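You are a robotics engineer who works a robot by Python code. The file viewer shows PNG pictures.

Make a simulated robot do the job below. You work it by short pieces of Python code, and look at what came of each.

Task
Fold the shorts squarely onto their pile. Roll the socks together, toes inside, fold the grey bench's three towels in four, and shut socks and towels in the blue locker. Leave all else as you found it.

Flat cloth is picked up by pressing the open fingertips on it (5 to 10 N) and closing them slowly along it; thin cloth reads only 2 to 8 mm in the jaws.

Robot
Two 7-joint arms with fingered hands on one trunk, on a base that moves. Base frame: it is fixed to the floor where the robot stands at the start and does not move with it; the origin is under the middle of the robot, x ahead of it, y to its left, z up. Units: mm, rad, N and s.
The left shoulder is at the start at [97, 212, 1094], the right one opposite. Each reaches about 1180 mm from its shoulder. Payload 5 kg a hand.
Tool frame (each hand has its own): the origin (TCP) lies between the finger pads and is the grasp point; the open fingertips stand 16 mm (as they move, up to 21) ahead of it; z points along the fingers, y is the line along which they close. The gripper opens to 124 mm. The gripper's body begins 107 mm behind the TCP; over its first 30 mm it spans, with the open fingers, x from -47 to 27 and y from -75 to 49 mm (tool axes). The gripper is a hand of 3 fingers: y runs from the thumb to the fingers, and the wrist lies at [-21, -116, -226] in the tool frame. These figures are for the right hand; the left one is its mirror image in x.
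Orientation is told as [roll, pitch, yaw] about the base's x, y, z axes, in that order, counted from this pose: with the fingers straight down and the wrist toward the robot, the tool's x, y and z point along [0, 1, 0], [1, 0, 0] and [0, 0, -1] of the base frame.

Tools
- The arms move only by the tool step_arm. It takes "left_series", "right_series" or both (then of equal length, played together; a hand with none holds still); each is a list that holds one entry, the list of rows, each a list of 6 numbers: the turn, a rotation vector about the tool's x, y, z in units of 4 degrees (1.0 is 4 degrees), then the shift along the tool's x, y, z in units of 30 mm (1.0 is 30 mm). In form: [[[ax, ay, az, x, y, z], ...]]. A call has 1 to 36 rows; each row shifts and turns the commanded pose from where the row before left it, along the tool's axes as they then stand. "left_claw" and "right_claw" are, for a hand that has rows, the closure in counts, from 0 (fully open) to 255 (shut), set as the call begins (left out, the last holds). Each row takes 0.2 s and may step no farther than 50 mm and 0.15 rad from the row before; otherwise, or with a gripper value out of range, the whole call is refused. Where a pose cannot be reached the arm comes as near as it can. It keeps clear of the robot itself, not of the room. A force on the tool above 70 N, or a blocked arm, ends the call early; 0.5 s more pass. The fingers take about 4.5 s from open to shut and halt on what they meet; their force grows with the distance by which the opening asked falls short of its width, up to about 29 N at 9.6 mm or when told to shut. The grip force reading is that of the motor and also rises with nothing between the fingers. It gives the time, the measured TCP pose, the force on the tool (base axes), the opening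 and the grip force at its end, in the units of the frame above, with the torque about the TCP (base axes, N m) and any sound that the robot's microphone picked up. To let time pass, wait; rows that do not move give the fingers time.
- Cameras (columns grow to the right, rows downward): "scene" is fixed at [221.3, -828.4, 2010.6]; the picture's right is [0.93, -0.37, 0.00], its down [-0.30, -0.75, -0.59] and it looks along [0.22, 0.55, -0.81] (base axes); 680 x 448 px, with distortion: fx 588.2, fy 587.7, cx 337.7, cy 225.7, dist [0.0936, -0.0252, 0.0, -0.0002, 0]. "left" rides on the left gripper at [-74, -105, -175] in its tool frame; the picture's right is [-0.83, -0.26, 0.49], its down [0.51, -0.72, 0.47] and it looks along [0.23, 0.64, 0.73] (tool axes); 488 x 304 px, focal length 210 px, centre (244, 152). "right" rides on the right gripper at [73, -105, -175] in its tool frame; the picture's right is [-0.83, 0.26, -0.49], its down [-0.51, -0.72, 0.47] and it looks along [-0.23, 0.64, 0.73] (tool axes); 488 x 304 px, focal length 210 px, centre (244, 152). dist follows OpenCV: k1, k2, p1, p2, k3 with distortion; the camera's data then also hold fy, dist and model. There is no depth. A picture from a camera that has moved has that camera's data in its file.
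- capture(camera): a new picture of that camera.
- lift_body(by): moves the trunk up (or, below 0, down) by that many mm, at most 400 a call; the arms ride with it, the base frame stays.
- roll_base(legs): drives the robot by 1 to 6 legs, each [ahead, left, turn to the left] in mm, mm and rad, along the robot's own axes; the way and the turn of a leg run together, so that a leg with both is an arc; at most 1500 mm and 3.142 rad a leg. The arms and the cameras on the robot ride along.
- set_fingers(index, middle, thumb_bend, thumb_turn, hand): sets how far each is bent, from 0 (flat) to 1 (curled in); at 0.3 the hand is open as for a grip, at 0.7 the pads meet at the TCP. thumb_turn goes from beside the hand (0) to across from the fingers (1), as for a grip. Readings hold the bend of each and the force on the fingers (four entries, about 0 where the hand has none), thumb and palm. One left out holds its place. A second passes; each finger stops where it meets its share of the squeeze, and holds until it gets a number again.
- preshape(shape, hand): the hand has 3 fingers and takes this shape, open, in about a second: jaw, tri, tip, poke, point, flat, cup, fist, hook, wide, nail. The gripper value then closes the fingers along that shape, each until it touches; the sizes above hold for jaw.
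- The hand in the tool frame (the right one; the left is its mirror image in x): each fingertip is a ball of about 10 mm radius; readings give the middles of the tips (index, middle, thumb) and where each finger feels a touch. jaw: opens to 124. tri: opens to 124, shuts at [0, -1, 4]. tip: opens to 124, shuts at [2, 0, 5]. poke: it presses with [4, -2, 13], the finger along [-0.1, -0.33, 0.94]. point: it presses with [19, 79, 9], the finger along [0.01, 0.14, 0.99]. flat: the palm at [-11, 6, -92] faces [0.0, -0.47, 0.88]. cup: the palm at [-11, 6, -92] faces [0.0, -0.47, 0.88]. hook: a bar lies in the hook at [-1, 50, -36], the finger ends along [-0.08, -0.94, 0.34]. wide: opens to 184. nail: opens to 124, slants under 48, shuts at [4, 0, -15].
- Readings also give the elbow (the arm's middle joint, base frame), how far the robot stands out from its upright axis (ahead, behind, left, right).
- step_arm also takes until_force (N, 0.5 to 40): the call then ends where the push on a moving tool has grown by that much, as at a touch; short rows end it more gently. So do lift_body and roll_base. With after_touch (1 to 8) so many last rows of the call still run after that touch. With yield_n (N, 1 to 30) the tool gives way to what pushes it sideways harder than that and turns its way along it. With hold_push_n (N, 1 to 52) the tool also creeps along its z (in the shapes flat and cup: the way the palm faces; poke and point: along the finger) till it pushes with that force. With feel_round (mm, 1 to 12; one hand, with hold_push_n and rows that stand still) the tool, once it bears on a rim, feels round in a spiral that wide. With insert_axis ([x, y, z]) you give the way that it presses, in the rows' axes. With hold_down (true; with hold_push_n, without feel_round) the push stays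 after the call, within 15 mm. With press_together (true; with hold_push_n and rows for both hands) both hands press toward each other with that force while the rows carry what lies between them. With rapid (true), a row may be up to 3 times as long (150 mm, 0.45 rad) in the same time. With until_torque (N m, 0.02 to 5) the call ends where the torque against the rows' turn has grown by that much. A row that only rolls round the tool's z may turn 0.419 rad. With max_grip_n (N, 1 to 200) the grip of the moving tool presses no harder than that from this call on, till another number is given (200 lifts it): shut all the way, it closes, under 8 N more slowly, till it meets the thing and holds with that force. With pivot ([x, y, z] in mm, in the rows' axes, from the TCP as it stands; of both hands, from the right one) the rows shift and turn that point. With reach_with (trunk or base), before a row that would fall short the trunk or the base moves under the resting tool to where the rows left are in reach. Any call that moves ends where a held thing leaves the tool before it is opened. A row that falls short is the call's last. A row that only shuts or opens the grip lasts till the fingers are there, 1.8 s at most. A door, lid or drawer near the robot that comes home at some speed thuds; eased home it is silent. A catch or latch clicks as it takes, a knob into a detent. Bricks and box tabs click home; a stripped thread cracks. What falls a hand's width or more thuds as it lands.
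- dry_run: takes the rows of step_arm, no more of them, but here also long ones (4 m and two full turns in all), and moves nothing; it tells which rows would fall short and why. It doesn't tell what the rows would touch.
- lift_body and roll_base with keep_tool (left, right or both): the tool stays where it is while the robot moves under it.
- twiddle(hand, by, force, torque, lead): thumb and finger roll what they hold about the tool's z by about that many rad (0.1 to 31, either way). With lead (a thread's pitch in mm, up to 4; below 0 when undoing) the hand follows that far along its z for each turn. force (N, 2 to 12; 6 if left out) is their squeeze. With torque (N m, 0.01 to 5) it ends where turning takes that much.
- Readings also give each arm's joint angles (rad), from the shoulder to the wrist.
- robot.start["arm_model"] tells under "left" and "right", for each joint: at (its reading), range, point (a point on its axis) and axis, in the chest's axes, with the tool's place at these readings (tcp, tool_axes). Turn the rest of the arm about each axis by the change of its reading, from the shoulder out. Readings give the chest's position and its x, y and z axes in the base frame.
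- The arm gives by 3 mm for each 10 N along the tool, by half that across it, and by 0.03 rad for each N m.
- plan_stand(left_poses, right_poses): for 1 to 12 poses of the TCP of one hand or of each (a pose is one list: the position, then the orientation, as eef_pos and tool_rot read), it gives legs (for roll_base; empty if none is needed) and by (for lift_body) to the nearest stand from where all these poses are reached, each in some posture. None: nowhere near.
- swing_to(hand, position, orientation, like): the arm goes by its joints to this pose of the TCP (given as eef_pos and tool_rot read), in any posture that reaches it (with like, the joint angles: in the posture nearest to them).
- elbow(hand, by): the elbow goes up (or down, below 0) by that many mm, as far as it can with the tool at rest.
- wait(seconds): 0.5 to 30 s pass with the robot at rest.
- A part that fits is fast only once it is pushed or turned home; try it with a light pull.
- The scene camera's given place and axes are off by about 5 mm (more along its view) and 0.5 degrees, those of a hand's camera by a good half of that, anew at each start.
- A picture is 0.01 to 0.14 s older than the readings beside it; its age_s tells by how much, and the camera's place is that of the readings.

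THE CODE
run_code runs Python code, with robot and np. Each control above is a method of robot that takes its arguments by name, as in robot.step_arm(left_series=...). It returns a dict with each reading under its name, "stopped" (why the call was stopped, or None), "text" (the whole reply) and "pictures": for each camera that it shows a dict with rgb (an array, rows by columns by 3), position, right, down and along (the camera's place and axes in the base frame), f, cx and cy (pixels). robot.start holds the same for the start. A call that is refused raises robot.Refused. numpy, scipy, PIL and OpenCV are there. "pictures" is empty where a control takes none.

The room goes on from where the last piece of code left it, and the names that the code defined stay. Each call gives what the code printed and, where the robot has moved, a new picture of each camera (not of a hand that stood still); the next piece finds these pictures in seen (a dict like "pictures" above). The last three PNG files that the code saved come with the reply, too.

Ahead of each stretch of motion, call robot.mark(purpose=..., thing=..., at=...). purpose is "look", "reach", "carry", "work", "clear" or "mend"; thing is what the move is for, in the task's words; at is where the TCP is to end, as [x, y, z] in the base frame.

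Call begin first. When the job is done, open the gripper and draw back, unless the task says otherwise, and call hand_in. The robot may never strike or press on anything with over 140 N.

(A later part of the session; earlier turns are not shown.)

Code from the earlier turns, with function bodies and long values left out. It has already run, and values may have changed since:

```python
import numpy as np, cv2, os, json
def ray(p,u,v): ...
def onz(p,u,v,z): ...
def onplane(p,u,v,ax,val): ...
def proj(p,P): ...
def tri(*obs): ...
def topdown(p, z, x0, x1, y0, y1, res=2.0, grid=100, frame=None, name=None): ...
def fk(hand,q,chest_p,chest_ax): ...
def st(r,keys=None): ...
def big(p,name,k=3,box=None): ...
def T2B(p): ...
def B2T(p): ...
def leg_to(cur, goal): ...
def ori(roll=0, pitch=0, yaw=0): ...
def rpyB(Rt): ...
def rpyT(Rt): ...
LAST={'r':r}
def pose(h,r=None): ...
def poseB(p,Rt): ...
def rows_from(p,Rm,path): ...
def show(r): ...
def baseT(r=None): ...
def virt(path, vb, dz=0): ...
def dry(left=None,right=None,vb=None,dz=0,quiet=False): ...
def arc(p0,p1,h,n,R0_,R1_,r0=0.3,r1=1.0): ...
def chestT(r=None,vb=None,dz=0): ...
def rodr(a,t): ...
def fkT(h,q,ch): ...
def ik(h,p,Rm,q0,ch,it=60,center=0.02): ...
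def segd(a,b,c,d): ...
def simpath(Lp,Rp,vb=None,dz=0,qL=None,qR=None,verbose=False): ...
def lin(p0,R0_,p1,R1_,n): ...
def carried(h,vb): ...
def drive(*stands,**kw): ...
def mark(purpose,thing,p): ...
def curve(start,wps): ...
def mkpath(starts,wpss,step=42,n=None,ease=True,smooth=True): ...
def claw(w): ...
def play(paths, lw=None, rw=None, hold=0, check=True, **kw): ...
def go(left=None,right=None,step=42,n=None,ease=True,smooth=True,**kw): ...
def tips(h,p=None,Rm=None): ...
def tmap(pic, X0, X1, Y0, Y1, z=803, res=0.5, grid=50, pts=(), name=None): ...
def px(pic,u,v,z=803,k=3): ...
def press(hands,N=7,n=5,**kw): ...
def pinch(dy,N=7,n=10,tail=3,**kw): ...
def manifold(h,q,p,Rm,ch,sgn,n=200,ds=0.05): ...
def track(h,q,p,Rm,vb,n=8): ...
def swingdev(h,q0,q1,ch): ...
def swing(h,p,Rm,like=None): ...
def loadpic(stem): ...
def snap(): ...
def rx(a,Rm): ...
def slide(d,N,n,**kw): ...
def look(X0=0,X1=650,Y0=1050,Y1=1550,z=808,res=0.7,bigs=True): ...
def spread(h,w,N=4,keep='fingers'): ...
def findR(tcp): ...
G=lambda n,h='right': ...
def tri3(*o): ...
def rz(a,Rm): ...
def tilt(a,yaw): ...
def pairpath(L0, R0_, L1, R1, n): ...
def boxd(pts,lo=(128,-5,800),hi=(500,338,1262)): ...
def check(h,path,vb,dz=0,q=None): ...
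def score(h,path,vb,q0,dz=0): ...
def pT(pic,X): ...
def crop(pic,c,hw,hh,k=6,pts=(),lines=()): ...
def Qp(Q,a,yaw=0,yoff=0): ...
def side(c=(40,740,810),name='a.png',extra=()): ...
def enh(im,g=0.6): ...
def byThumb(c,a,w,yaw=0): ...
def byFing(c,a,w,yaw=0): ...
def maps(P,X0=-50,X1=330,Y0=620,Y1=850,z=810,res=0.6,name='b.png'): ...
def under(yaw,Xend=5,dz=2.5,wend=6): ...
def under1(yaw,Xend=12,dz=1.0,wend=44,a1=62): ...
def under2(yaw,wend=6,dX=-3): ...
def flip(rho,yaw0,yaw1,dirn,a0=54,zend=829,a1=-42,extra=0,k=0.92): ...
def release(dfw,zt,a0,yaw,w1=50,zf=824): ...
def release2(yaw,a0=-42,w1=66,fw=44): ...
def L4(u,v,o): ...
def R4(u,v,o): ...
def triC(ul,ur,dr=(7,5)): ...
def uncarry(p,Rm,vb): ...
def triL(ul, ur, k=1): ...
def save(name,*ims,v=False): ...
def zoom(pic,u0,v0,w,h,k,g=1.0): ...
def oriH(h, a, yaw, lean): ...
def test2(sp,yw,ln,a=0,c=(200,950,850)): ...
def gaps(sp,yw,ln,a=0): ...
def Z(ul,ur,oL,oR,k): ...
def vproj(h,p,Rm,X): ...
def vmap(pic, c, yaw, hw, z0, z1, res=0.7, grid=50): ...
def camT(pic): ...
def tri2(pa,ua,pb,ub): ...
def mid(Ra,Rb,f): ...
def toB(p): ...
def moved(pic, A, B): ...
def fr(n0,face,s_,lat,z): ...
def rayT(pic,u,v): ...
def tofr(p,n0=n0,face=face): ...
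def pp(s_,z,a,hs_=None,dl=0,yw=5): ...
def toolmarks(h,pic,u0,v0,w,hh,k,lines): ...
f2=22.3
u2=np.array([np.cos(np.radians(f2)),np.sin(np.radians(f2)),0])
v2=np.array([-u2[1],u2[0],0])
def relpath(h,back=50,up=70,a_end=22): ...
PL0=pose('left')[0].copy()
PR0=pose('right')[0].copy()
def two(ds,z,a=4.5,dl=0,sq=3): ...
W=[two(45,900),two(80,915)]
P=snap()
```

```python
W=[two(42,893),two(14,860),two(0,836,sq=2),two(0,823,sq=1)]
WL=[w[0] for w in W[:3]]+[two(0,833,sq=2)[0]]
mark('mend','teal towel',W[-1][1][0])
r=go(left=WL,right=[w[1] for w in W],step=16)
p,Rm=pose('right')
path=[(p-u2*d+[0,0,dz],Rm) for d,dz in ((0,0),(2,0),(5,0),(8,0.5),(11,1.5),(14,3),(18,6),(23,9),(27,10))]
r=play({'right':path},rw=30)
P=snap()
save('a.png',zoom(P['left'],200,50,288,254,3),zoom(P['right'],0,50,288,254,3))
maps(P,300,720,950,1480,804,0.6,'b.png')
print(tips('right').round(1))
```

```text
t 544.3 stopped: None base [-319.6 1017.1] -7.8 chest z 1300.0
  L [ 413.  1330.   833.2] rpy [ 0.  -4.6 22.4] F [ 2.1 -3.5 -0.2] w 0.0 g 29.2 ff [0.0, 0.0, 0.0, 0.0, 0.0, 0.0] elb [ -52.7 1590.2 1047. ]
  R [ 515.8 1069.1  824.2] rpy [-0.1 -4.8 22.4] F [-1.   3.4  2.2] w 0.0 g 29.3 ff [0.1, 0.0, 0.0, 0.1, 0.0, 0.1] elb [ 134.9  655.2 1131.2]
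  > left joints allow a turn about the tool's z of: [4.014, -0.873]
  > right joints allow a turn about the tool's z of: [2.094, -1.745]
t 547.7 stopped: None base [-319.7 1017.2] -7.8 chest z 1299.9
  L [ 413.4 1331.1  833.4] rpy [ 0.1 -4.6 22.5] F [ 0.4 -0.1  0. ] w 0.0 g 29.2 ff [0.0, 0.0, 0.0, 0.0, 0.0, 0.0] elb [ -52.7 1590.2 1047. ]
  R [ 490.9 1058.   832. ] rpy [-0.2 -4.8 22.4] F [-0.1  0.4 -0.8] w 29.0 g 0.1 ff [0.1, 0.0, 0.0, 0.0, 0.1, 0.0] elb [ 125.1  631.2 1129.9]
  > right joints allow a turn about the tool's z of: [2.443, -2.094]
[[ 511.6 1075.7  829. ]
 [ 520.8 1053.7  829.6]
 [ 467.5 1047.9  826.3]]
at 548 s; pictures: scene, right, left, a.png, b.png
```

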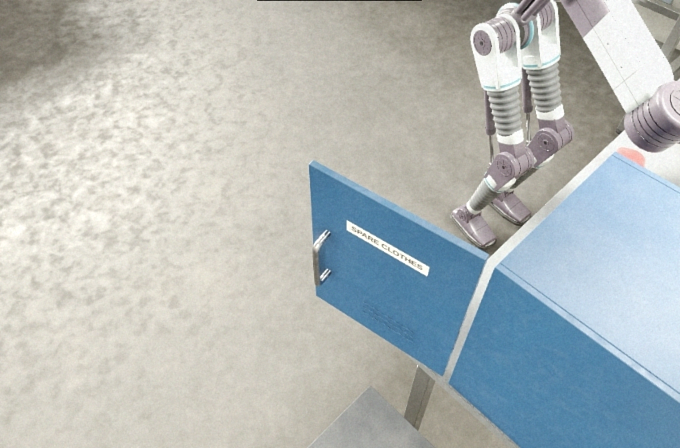

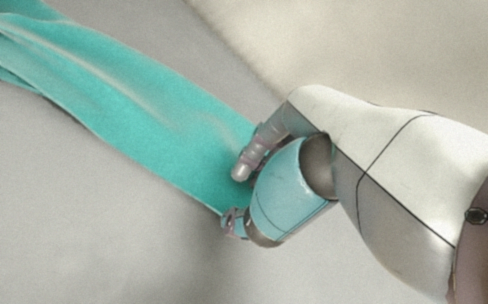

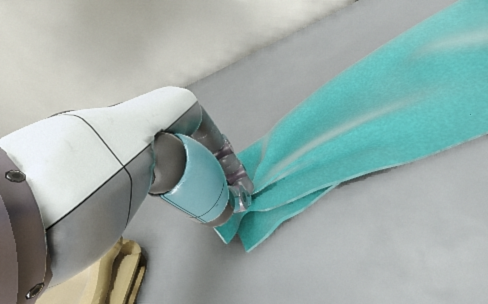

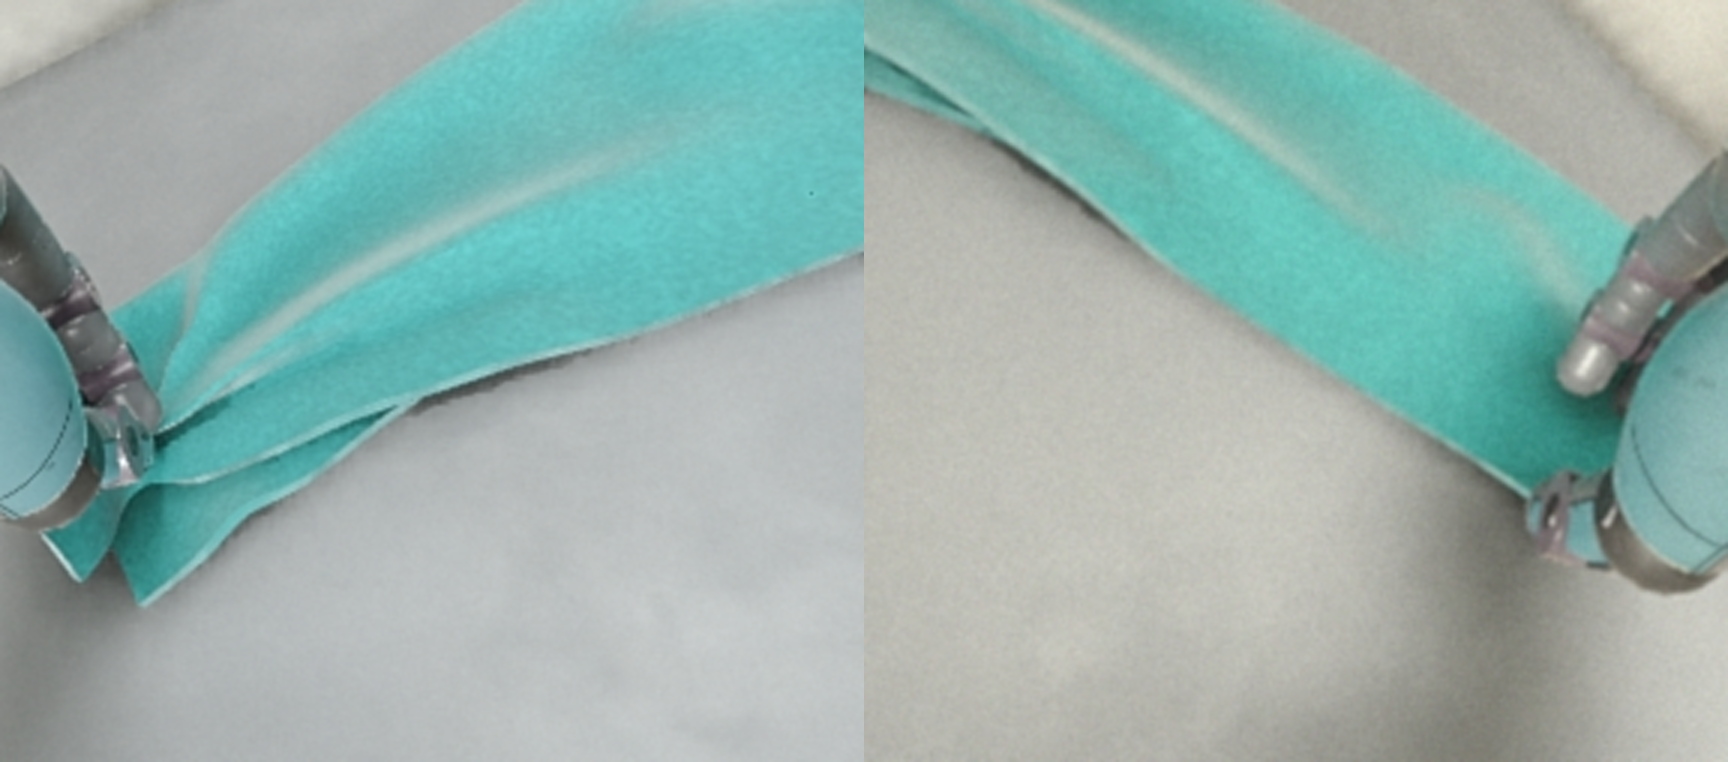

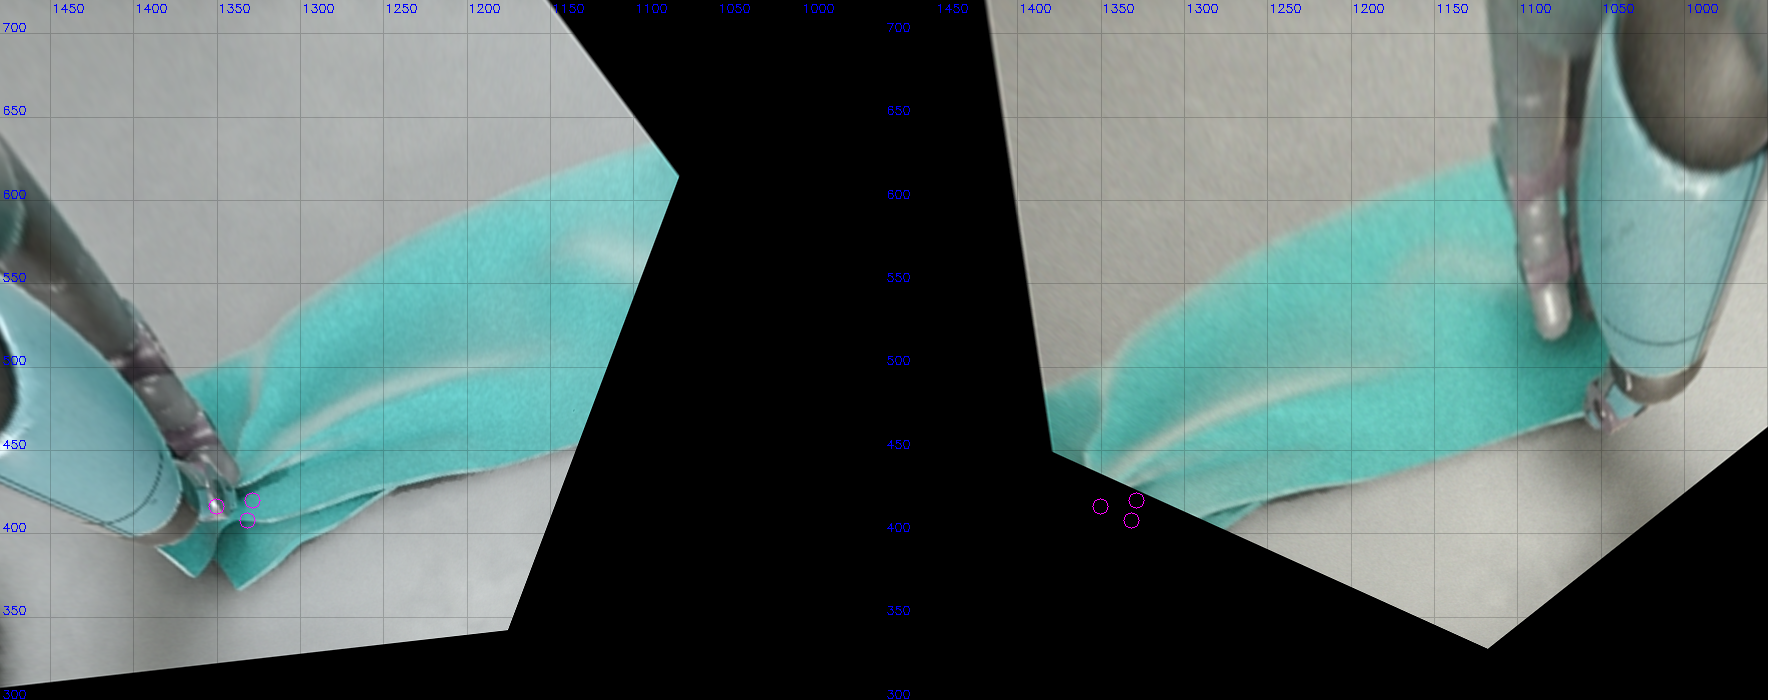

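```python
p,Rm=pose('right')
r=go(right=[(p+u2*1+[0,0,-8],tilt(8.5,f2))],n=2)
r=press(['right'],N=6,n=4)
r=pinch({'right':13},N=6,n=5,tail=4)
PR0=pose('right')[0].copy();print(LAST['r']['right_fingertips'])
P=snap(); save('c.png',zoom(P['right'],88,110,200,160,5))
W=[two(3,838,sq=2),two(25,875,sq=4)]
r=go(left=[(pose('left')[0]+[0,0,8],tilt(4.5,f2)),W[1][0]],right=[w[1] for w in W],step=14)
P=snap()
save('a.png',zoom(P['left'],200,50,288,254,3),zoom(P['right'],0,50,288,254,3))
print(LAST['r']['right_fingertips'])
```

```text
t 548.6 stopped: None base [-319.7 1017.2] -7.8 chest z 1299.9
  L [ 413.5 1331.1  833.6] rpy [ 0.1 -4.7 22.5] F [ 0.4 -0.1  0. ] w 0.0 g 29.1 ff [0.0, 0.0, 0.0, 0.1, 0.0, 0.0] elb [ -52.7 1590.2 1047. ]
  R [ 492.  1059.2  824.6] rpy [ 0.1 -8.5 22.4] F [ 0.1  0.6 -0.5] w 29.0 g 0.1 ff [0.0, 0.0, 0.1, 0.0, 0.0, 0.1] elb [ 116.9  624.9 1116. ]
  > right joints allow a turn about the tool's z of: [2.793, -0.524]
t 549.9 stopped: None base [-319.7 1017.2] -7.8 chest z 1299.9
  L [ 412.8 1330.9  833.4] rpy [ 0.1 -4.7 22.5] F [ 0.8  0.  -0.2] w 0.0 g 29.3 ff [0.0, 0.1, 0.0, 0.1, 0.0, 0.0] elb [ -52.7 1590.2 1047. ]
  R [ 492.1 1059.4  820.4] rpy [ 0.1 -8.3 22.4] F [-0.6  0.1  5.9] w 29.2 g 0.2 ff [0.0, 0.0, 0.0, 0.0, 5.8, 0.0] elb [ 116.8  627.1 1113. ]
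  > right joints allow a turn about the tool's z of: [2.618, -0.524]
t 552.0 stopped: None base [-319.6 1017.3] -7.8 chest z 1300.0
  L [ 412.8 1330.7  834. ] rpy [ 0.1 -4.7 22.4] F [ 0.8 -0.5 -0.3] w 0.0 g 29.2 ff [0.0, 0.1, 0.1, 0.0, 0.0, 0.1] elb [ -52.7 1590.2 1047. ]
  R [ 505.  1065.6  819.4] rpy [-0.  -8.6 22.5] F [-1.7  1.2  6.8] w 0.0 g 29.2 ff [0.0, 0.0, 0.0, 0.0, 0.0, 0.1] elb [ 121.3  638.  1113. ]
  > right joints allow a turn about the tool's z of: [2.443, -0.524]
[[8.6, -1.6, 4.2], [-16.7, 3.7, 4.3], [-1.2, -9.9, 4.0]]
t 553.7 stopped: None base [-319.7 1017.2] -7.8 chest z 1300.5
  L [ 437.  1338.2  873.9] rpy [-0.1 -4.2 22.5] F [ 0.6 -0.1 -0.6] w 0.0 g 29.4 ff [0.0, 0.1, 0.0, 0.0, 0.1, 0.0] elb [ -35.2 1587.3 1058. ]
  R [ 527.2 1077.8  871.7] rpy [ 0.1 -4.4 22.2] F [-0.1  0.7 -0.8] w 0.0 g 28.9 ff [0.0, 0.1, 0.1, 0.0, 0.0, 0.1] elb [ 143.9  661.3 1152. ]
  > left joints allow a turn about the tool's z of: [4.014, -0.873]
  > right joints allow a turn about the tool's z of: [2.094, -1.745]
[[8.6, -1.6, 4.2], [-16.7, 3.7, 4.3], [-1.2, -9.9, 4.0]]
at 554 s; pictures: scene, right, left, c.png, a.png
```

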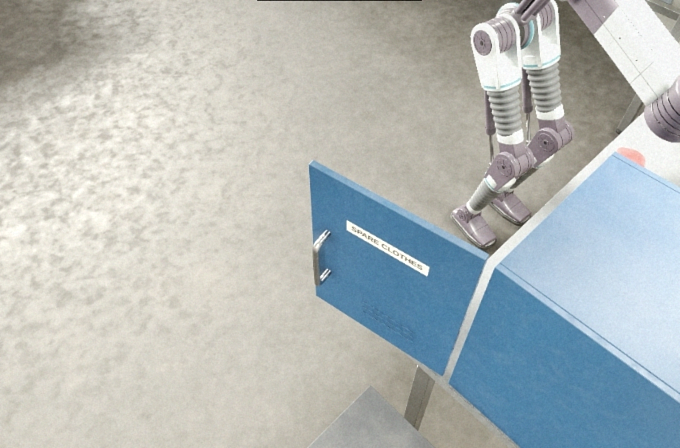

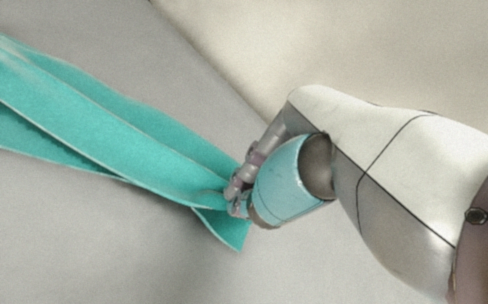

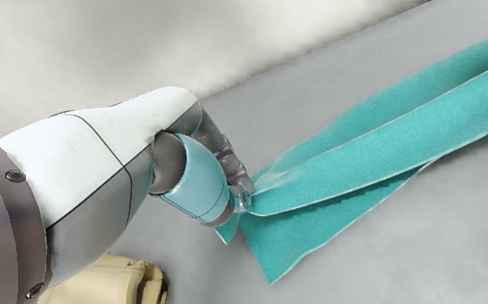

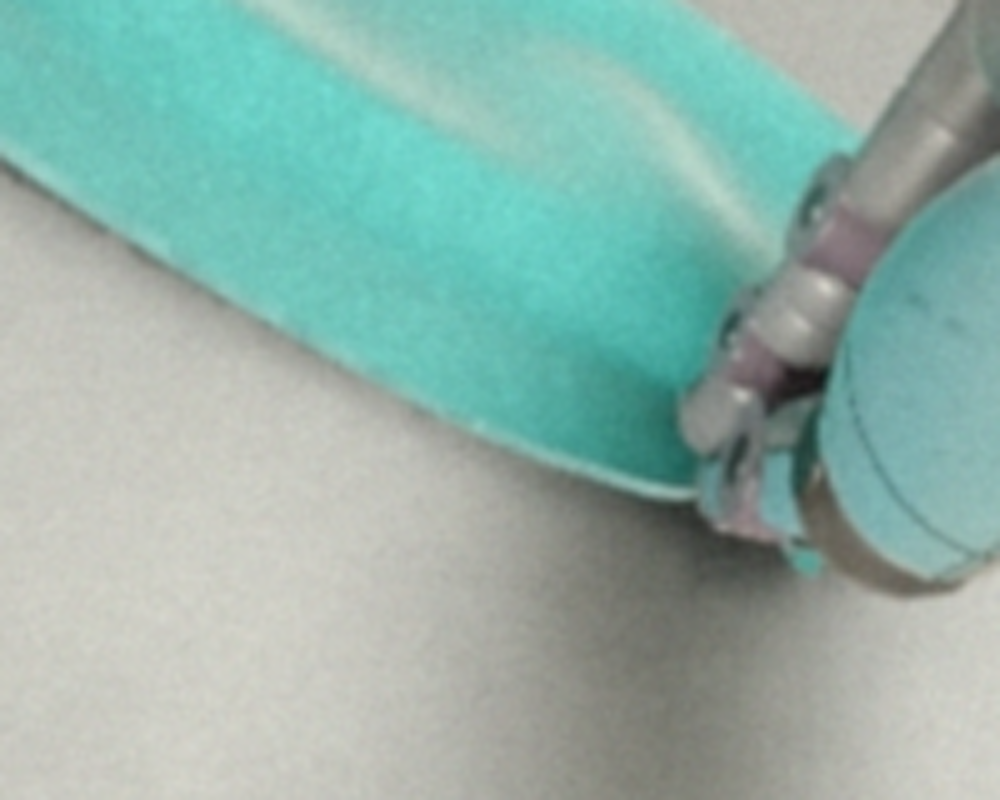

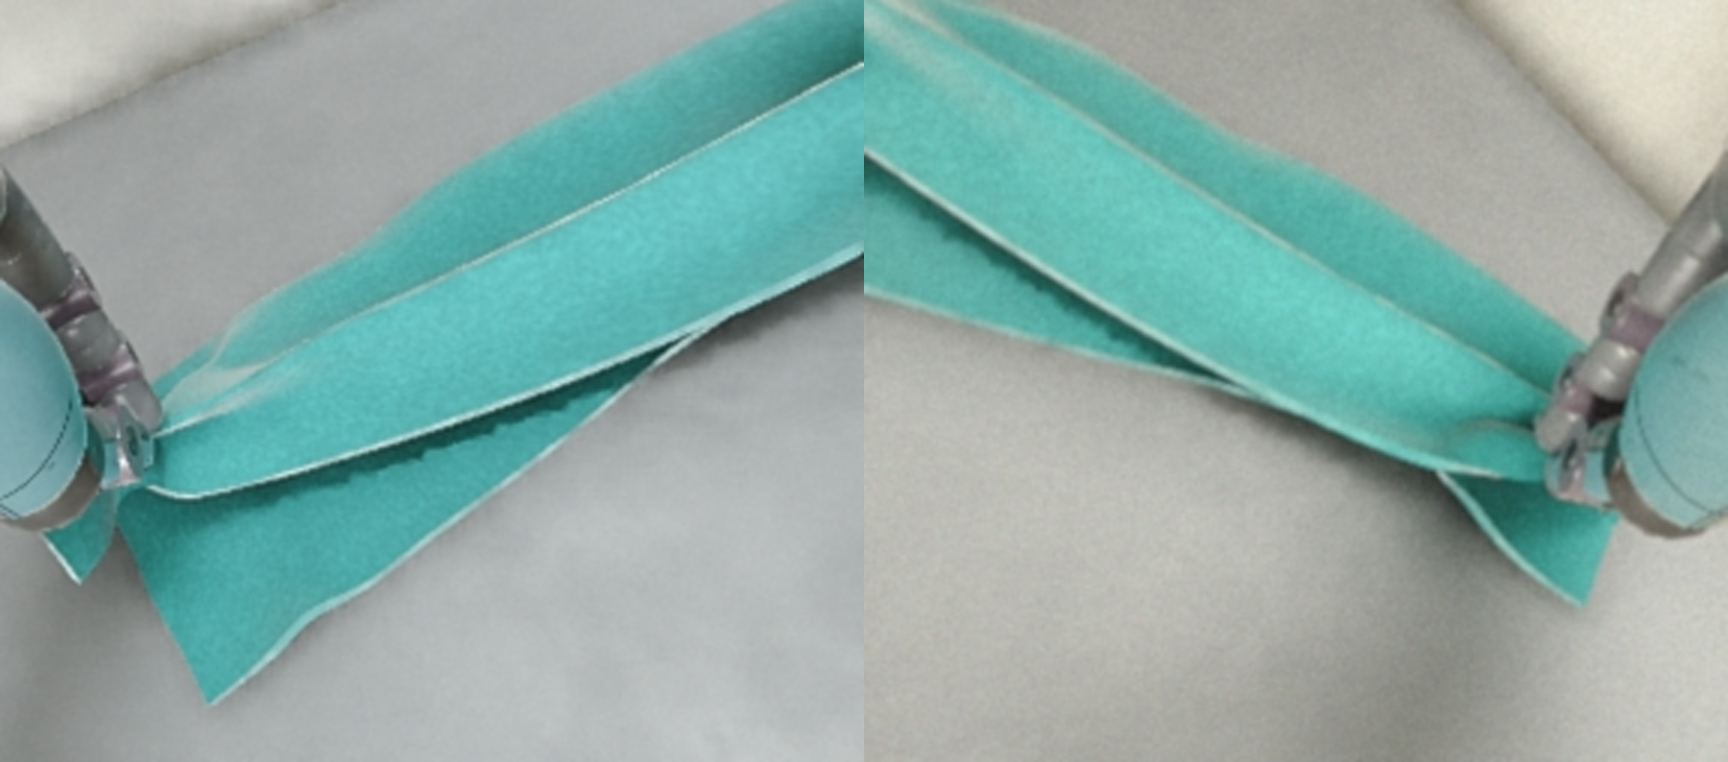

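```python
f3=10.;H3=(400,1230)
def p3(s_,z,a=4.5,dz=0,ds=0,f=f3,dl=0):
    return ((fr(H3,f,s_-ds/2,142+dl,z-dz/2),tilt(a,f)),(fr(H3,f,s_+ds/2,-133+dl,z+dz/2),tilt(a,f)))
W=[two(45,950,sq=4),p3(40,1040,f=15,dz=8,dl=-10),p3(-10,1072,dz=14)]
ps=mkpath([pose('left'),pose('right')],[[w[0] for w in W],[w[1] for w in W]],step=22)
print(len(ps[0]),[round(np.linalg.norm(a[0]-b[0])) for a,b in zip(*ps)])
W2=[p3(50,1005,dz=12,ds=2),p3(130,925,dz=8,ds=8),p3(195,868,dz=0,ds=14)]
ps2=mkpath([ps[0][-1],ps[1][-1]],[[w[0] for w in W2],[w[1] for w in W2]],step=22)
check('right',ps[1][::4]+ps2[1][::4]+[ps2[1][-1]],baseT()); check('left',ps[0][::4]+ps2[0][::4]+[ps2[0][-1]],baseT())
```

```text
16 [275, 275, 275, 274, 274, 275, 275, 275, 276, 276, 275, 275, 274, 274, 275, 275]
   r [ 531.  1078.5  879.5] [1.5, 0.21, -1.31, 1.34, 0.69, -1.0, 0.65] err 0 0.0 elb [ 124.8  674.7 1093.8] locker 337
   r [ 545.2 1086.2  948.3] [1.58, 0.19, -1.28, 1.34, 0.76, -1.07, 0.63] err 0 0.0 elb [ 141.7  681.4 1128.9] locker 343
   r [ 510.4 1098.4 1012.7] [1.65, 0.21, -1.29, 1.49, 0.75, -1.22, 0.8] err 0 0.0 elb [ 149.5  671.6 1160.4] locker 334
   r [ 451.6 1101.4 1060.8] [1.74, 0.25, -1.34, 1.68, 0.76, -1.37, 1.02] err 0 0.0 elb [ 152.7  650.9 1198.3] locker 313
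   r [ 418.6 1098.2 1072.7] [1.8, 0.28, -1.41, 1.78, 0.79, -1.42, 1.16] err 0 0.0 elb [ 153.2  637.5 1227.2] locker 300
   r [ 470.6 1107.4 1013.9] [1.75, 0.23, -1.44, 1.61, 0.74, -1.3, 1.11] err 0 0.0 elb [ 156.8  662.4 1200. ] locker 324
   r [ 528.3 1117.6  954.9] [1.68, 0.15, -1.44, 1.38, 0.69, -1.17, 1.01] err 0 0.0 elb [ 159.   702.2 1166.1] locker 364
   r [ 588.2 1128.1  898.2] [1.62, 0.03, -1.41, 1.09, 0.66, -1.03, 0.88] err 0 0.0 elb [ 159.6  760.  1139.6] locker 422
   r [ 622.  1134.1  868. ] [1.59, -0.07, -1.38, 0.87, 0.67, -0.93, 0.79] err 0 0.0 elb [ 158.4  805.3 1130.9] locker 467
   l [ 440.4 1338.7  881.6] [1.31, 1.17, -1.22, 1.93, 0.54, -1.26, 1.44] err 0 0.0 elb [   3.2 1618.8 1173.3] locker 954
   l [ 455.  1345.3  948.4] [1.39, 1.19, -1.17, 1.94, 0.63, -1.32, 1.35] err 0 0.0 elb [   6.6 1622.5 1194.1] locker 954
   l [ 429.1 1361.8 1008.2] [1.44, 1.29, -1.14, 2.03, 0.75, -1.3, 1.24] err 0 0.0 elb [ -25.6 1646.5 1227. ] locker 954
   l [ 388.9 1368.  1050.2] [1.46, 1.4, -1.1, 2.13, 0.84, -1.27, 1.16] err 0 0.0 elb [ -64.4 1666.7 1254.4] locker 954
   l [ 370.7 1369.  1058.8] [1.46, 1.45, -1.08, 2.17, 0.88, -1.24, 1.12] err 0 0.0 elb [ -83.2 1674.1 1264.5] locker 954
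   l [ 421.  1377.9 1001.8] [1.4, 1.36, -1.11, 2.03, 0.8, -1.15, 1.1] err 0 0.0 elb [ -52.9 1660.3 1237.1] locker 954
   l [ 474.8 1387.4  945. ] [1.35, 1.26, -1.13, 1.85, 0.74, -1.06, 1.06] err 0 0.0 elb [ -20.1 1639.7 1204.6] locker 954
   l [ 529.7 1397.1  893.6] [1.32, 1.15, -1.13, 1.65, 0.72, -0.97, 0.99] err 0 0.0 elb [  13.6 1611.9 1171.4] locker 954
   l [ 560.5 1402.5  868. ] [1.31, 1.08, -1.11, 1.52, 0.72, -0.93, 0.94] err 0 0.0 elb [  32.5 1592.7 1152.7] locker 954
at 554 s; pictures: none, as the robot has not moved
```

```python
mark('mend','teal towel',ps[0][-1][0])
r=play({'left':ps[0],'right':ps[1]})
P=snap()
save('a.png',zoom(P['left'],200,50,288,254,3),zoom(P['right'],0,50,288,254,3))
```

```text
t 557.3 stopped: None base [-319.7 1017.2] -7.8 chest z 1299.5
  L [ 364.8 1368.7 1064.5] rpy [-0.3 -4.7  9.6] F [ 0.6 -0.4 -1. ] w 0.0 g 28.9 ff [0.1, 0.1, 0.1, 0.0, 0.1, 0.1] elb [ -87.6 1666.5 1197.1]
  R [ 413.  1096.9 1079.3] rpy [-0.1 -4.8  9.6] F [-0.   1.  -0.6] w 0.0 g 29.1 ff [0.1, 0.0, 0.0, 0.1, 0.0, 0.0] elb [ 154.3  632.1 1253.8]
  > left joints allow a turn about the tool's z of: [3.84, -0.873]
  > right joints allow a turn about the tool's z of: [2.094, -3.84]
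at 558 s; pictures: scene, right, left, a.png
```

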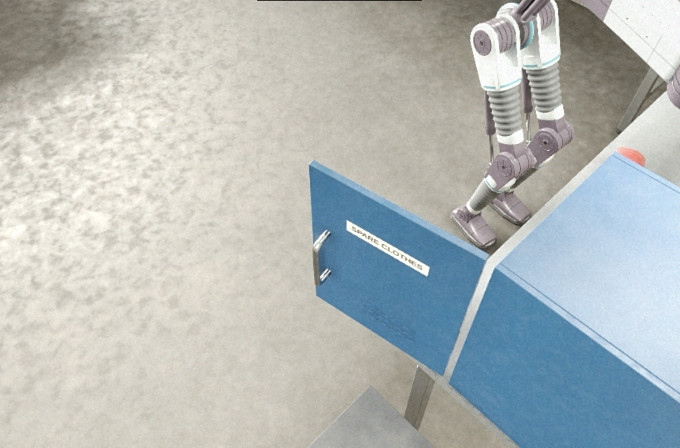

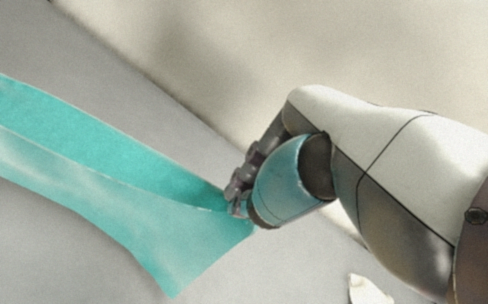

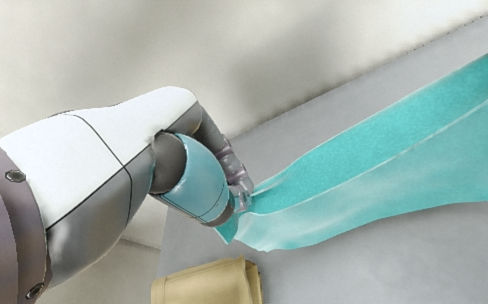

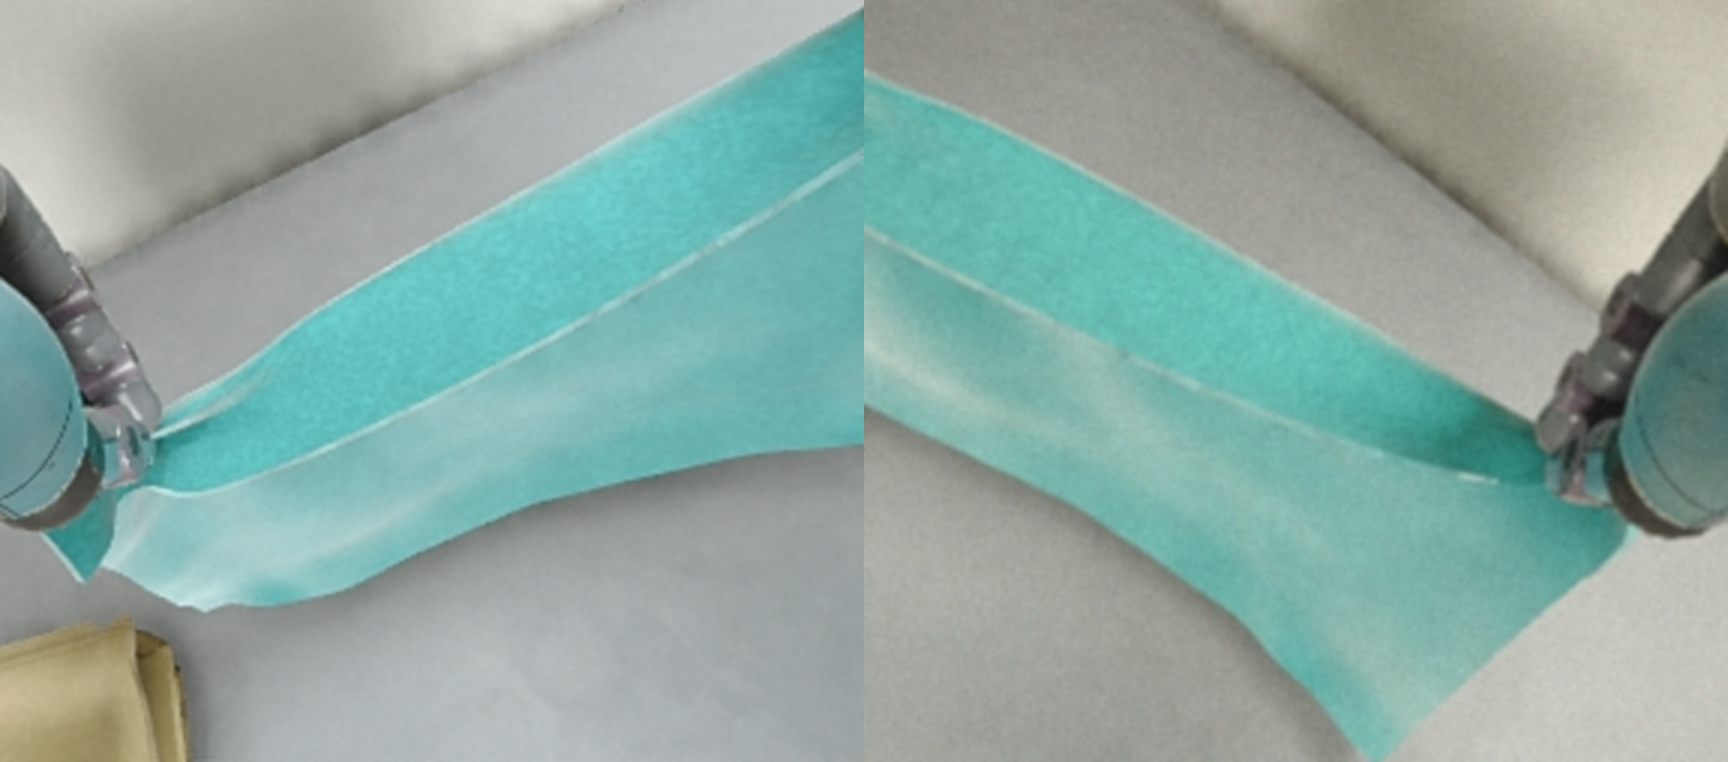

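```python
W2=[p3(25,1042,dz=13,ds=1),p3(75,1010,dz=11,ds=3),p3(140,935,dz=7,ds=8),p3(200,866,dz=0,ds=14)]
mark('mend','teal towel',W2[-1][0][0])
r=go(left=[w[0] for w in W2],right=[w[1] for w in W2],step=22)
W3=[p3(150,866,ds=4),p3(95,862,ds=-8)]
r=go(left=[w[0] for w in W3],right=[w[1] for w in W3],step=14)
P=snap()
save('a.png',zoom(P['left'],200,50,288,254,3),zoom(P['right'],0,50,288,254,3))
maps(P,280,680,980,1500,804,0.6,'b.png')
```

```text
t 562.9 stopped: None base [-319.7 1017.2] -7.8 chest z 1300.4
  L [ 565.3 1405.3  866.1] rpy [ 0.3 -4.5 10.1] F [ 0.8  0.1 -0.3] w 0.0 g 28.8 ff [0.0, 0.0, 0.0, 0.0, 0.1, 0.0] elb [  16.4 1555.  1057.9]
  R [ 625.7 1136.   864.5] rpy [ 0.2 -4.2 10.2] F [-0.   0.4 -0.1] w 0.0 g 29.4 ff [0.0, 0.1, 0.0, 0.0, 0.0, 0.0] elb [ 167.2  808.6 1160.1]
  > left joints allow a turn about the tool's z of: [2.269, -2.618]
  > right joints allow a turn about the tool's z of: [0.873, -0.873]
t 565.6 stopped: None base [-319.7 1017.2] -7.8 chest z 1300.1
  L [ 472.7 1386.2  862. ] rpy [ 0.  -4.4 10.2] F [ 0.6 -0.3 -0.6] w 0.0 g 28.8 ff [0.0, 0.0, 0.0, 0.1, 0.0, 0.0] elb [ -46.1 1602.6 1072.2]
  R [ 512.8 1115.   862. ] rpy [-0.2 -4.5 10. ] F [ 0.2  1.  -0.2] w 0.0 g 28.8 ff [0.0, 0.0, 0.1, 0.0, 0.1, 0.0] elb [ 152.5  700.  1145. ]
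  > left joints allow a turn about the tool's z of: [3.491, -2.269]
  > right joints allow a turn about the tool's z of: [1.745, -1.92]
at 566 s; pictures: scene, right, left, a.png, b.png
```

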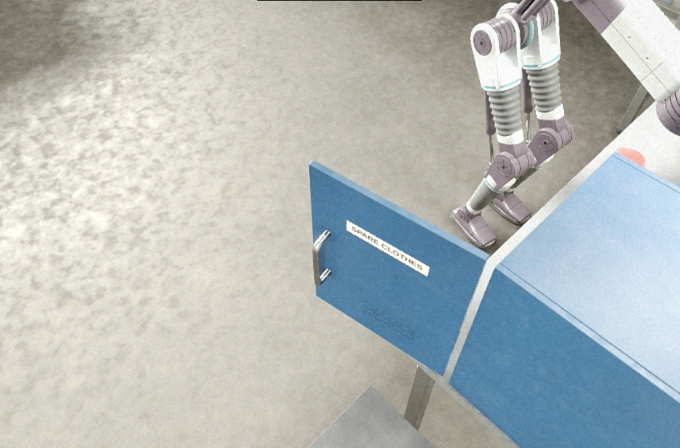

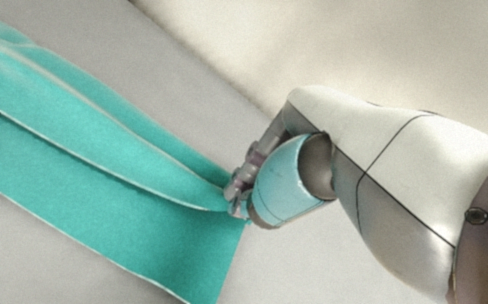

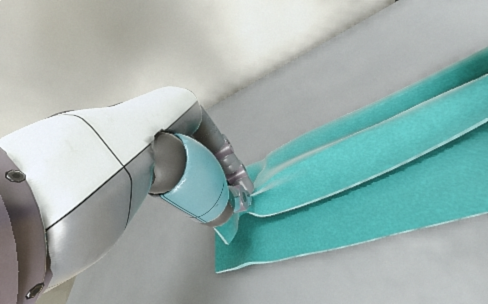

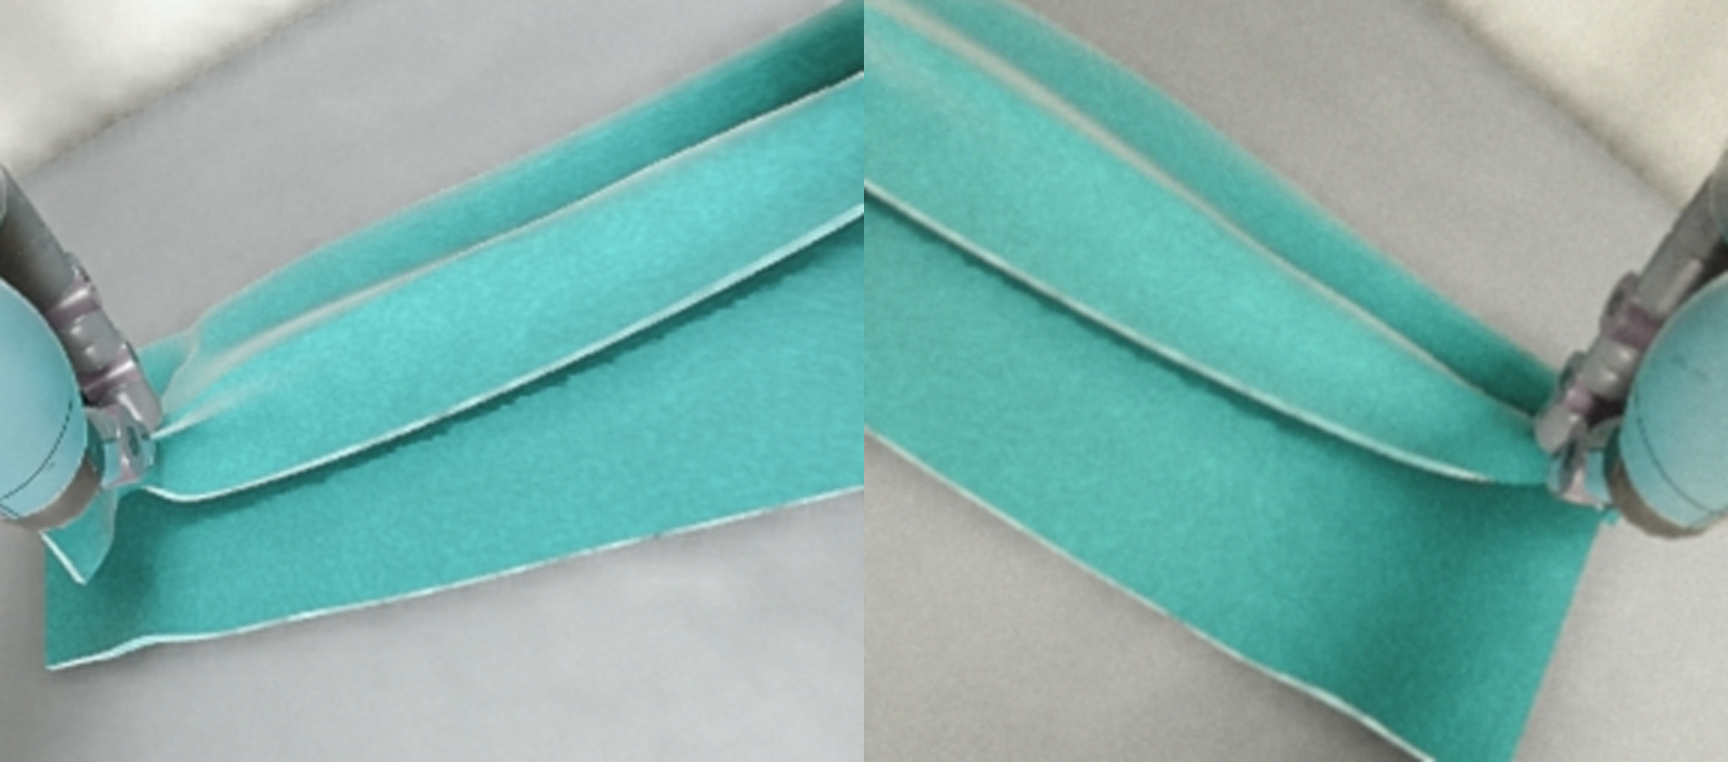

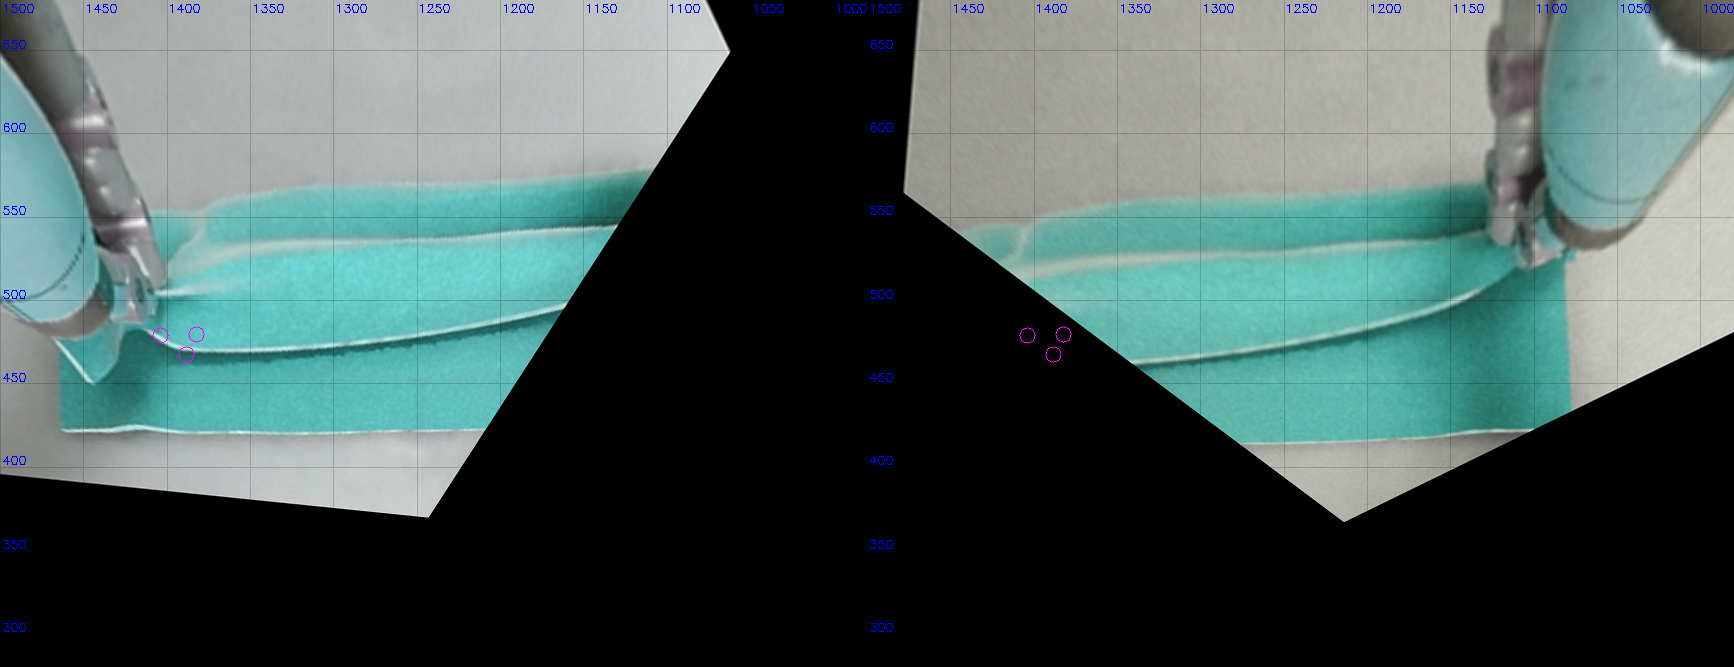

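```python
r=go(left=[((479,1400,851),tilt(4.5,5)),((476,1410,831),tilt(4.5,1.5))],right=[((478,1124,851),tilt(4.5,5)),((459,1130,831),tilt(4.5,1.5))],step=10)
P=snap()
save('a.png',zoom(P['left'],180,50,308,254,3),zoom(P['right'],0,50,308,254,3))
maps(P,330,650,1020,1520,806,0.55,'b.png')
```

```text
t 568.2 stopped: None base [-319.7 1017.2] -7.8 chest z 1299.5
  L [ 475.8 1409.5  831.3] rpy [-0.1 -4.5  1.1] F [ 0.8 -1.3  0.6] w 0.0 g 29.2 ff [0.1, 0.0, 0.1, 0.1, 0.0, 0.1] elb [ -58.6 1614.4 1082.1]
  R [ 458.  1130.2  831.5] rpy [ 0.1 -4.6  1.6] F [ 0.1  1.  -0.3] w 0.0 g 28.8 ff [0.0, 0.1, 0.0, 0.1, 0.0, 0.1] elb [ 143.6  706.8 1115. ]
  > left joints allow a turn about the tool's z of: [3.316, -1.571]
  > right joints allow a turn about the tool's z of: [1.92, -2.618]
at 568 s; pictures: scene, right, left, a.png, b.png
```

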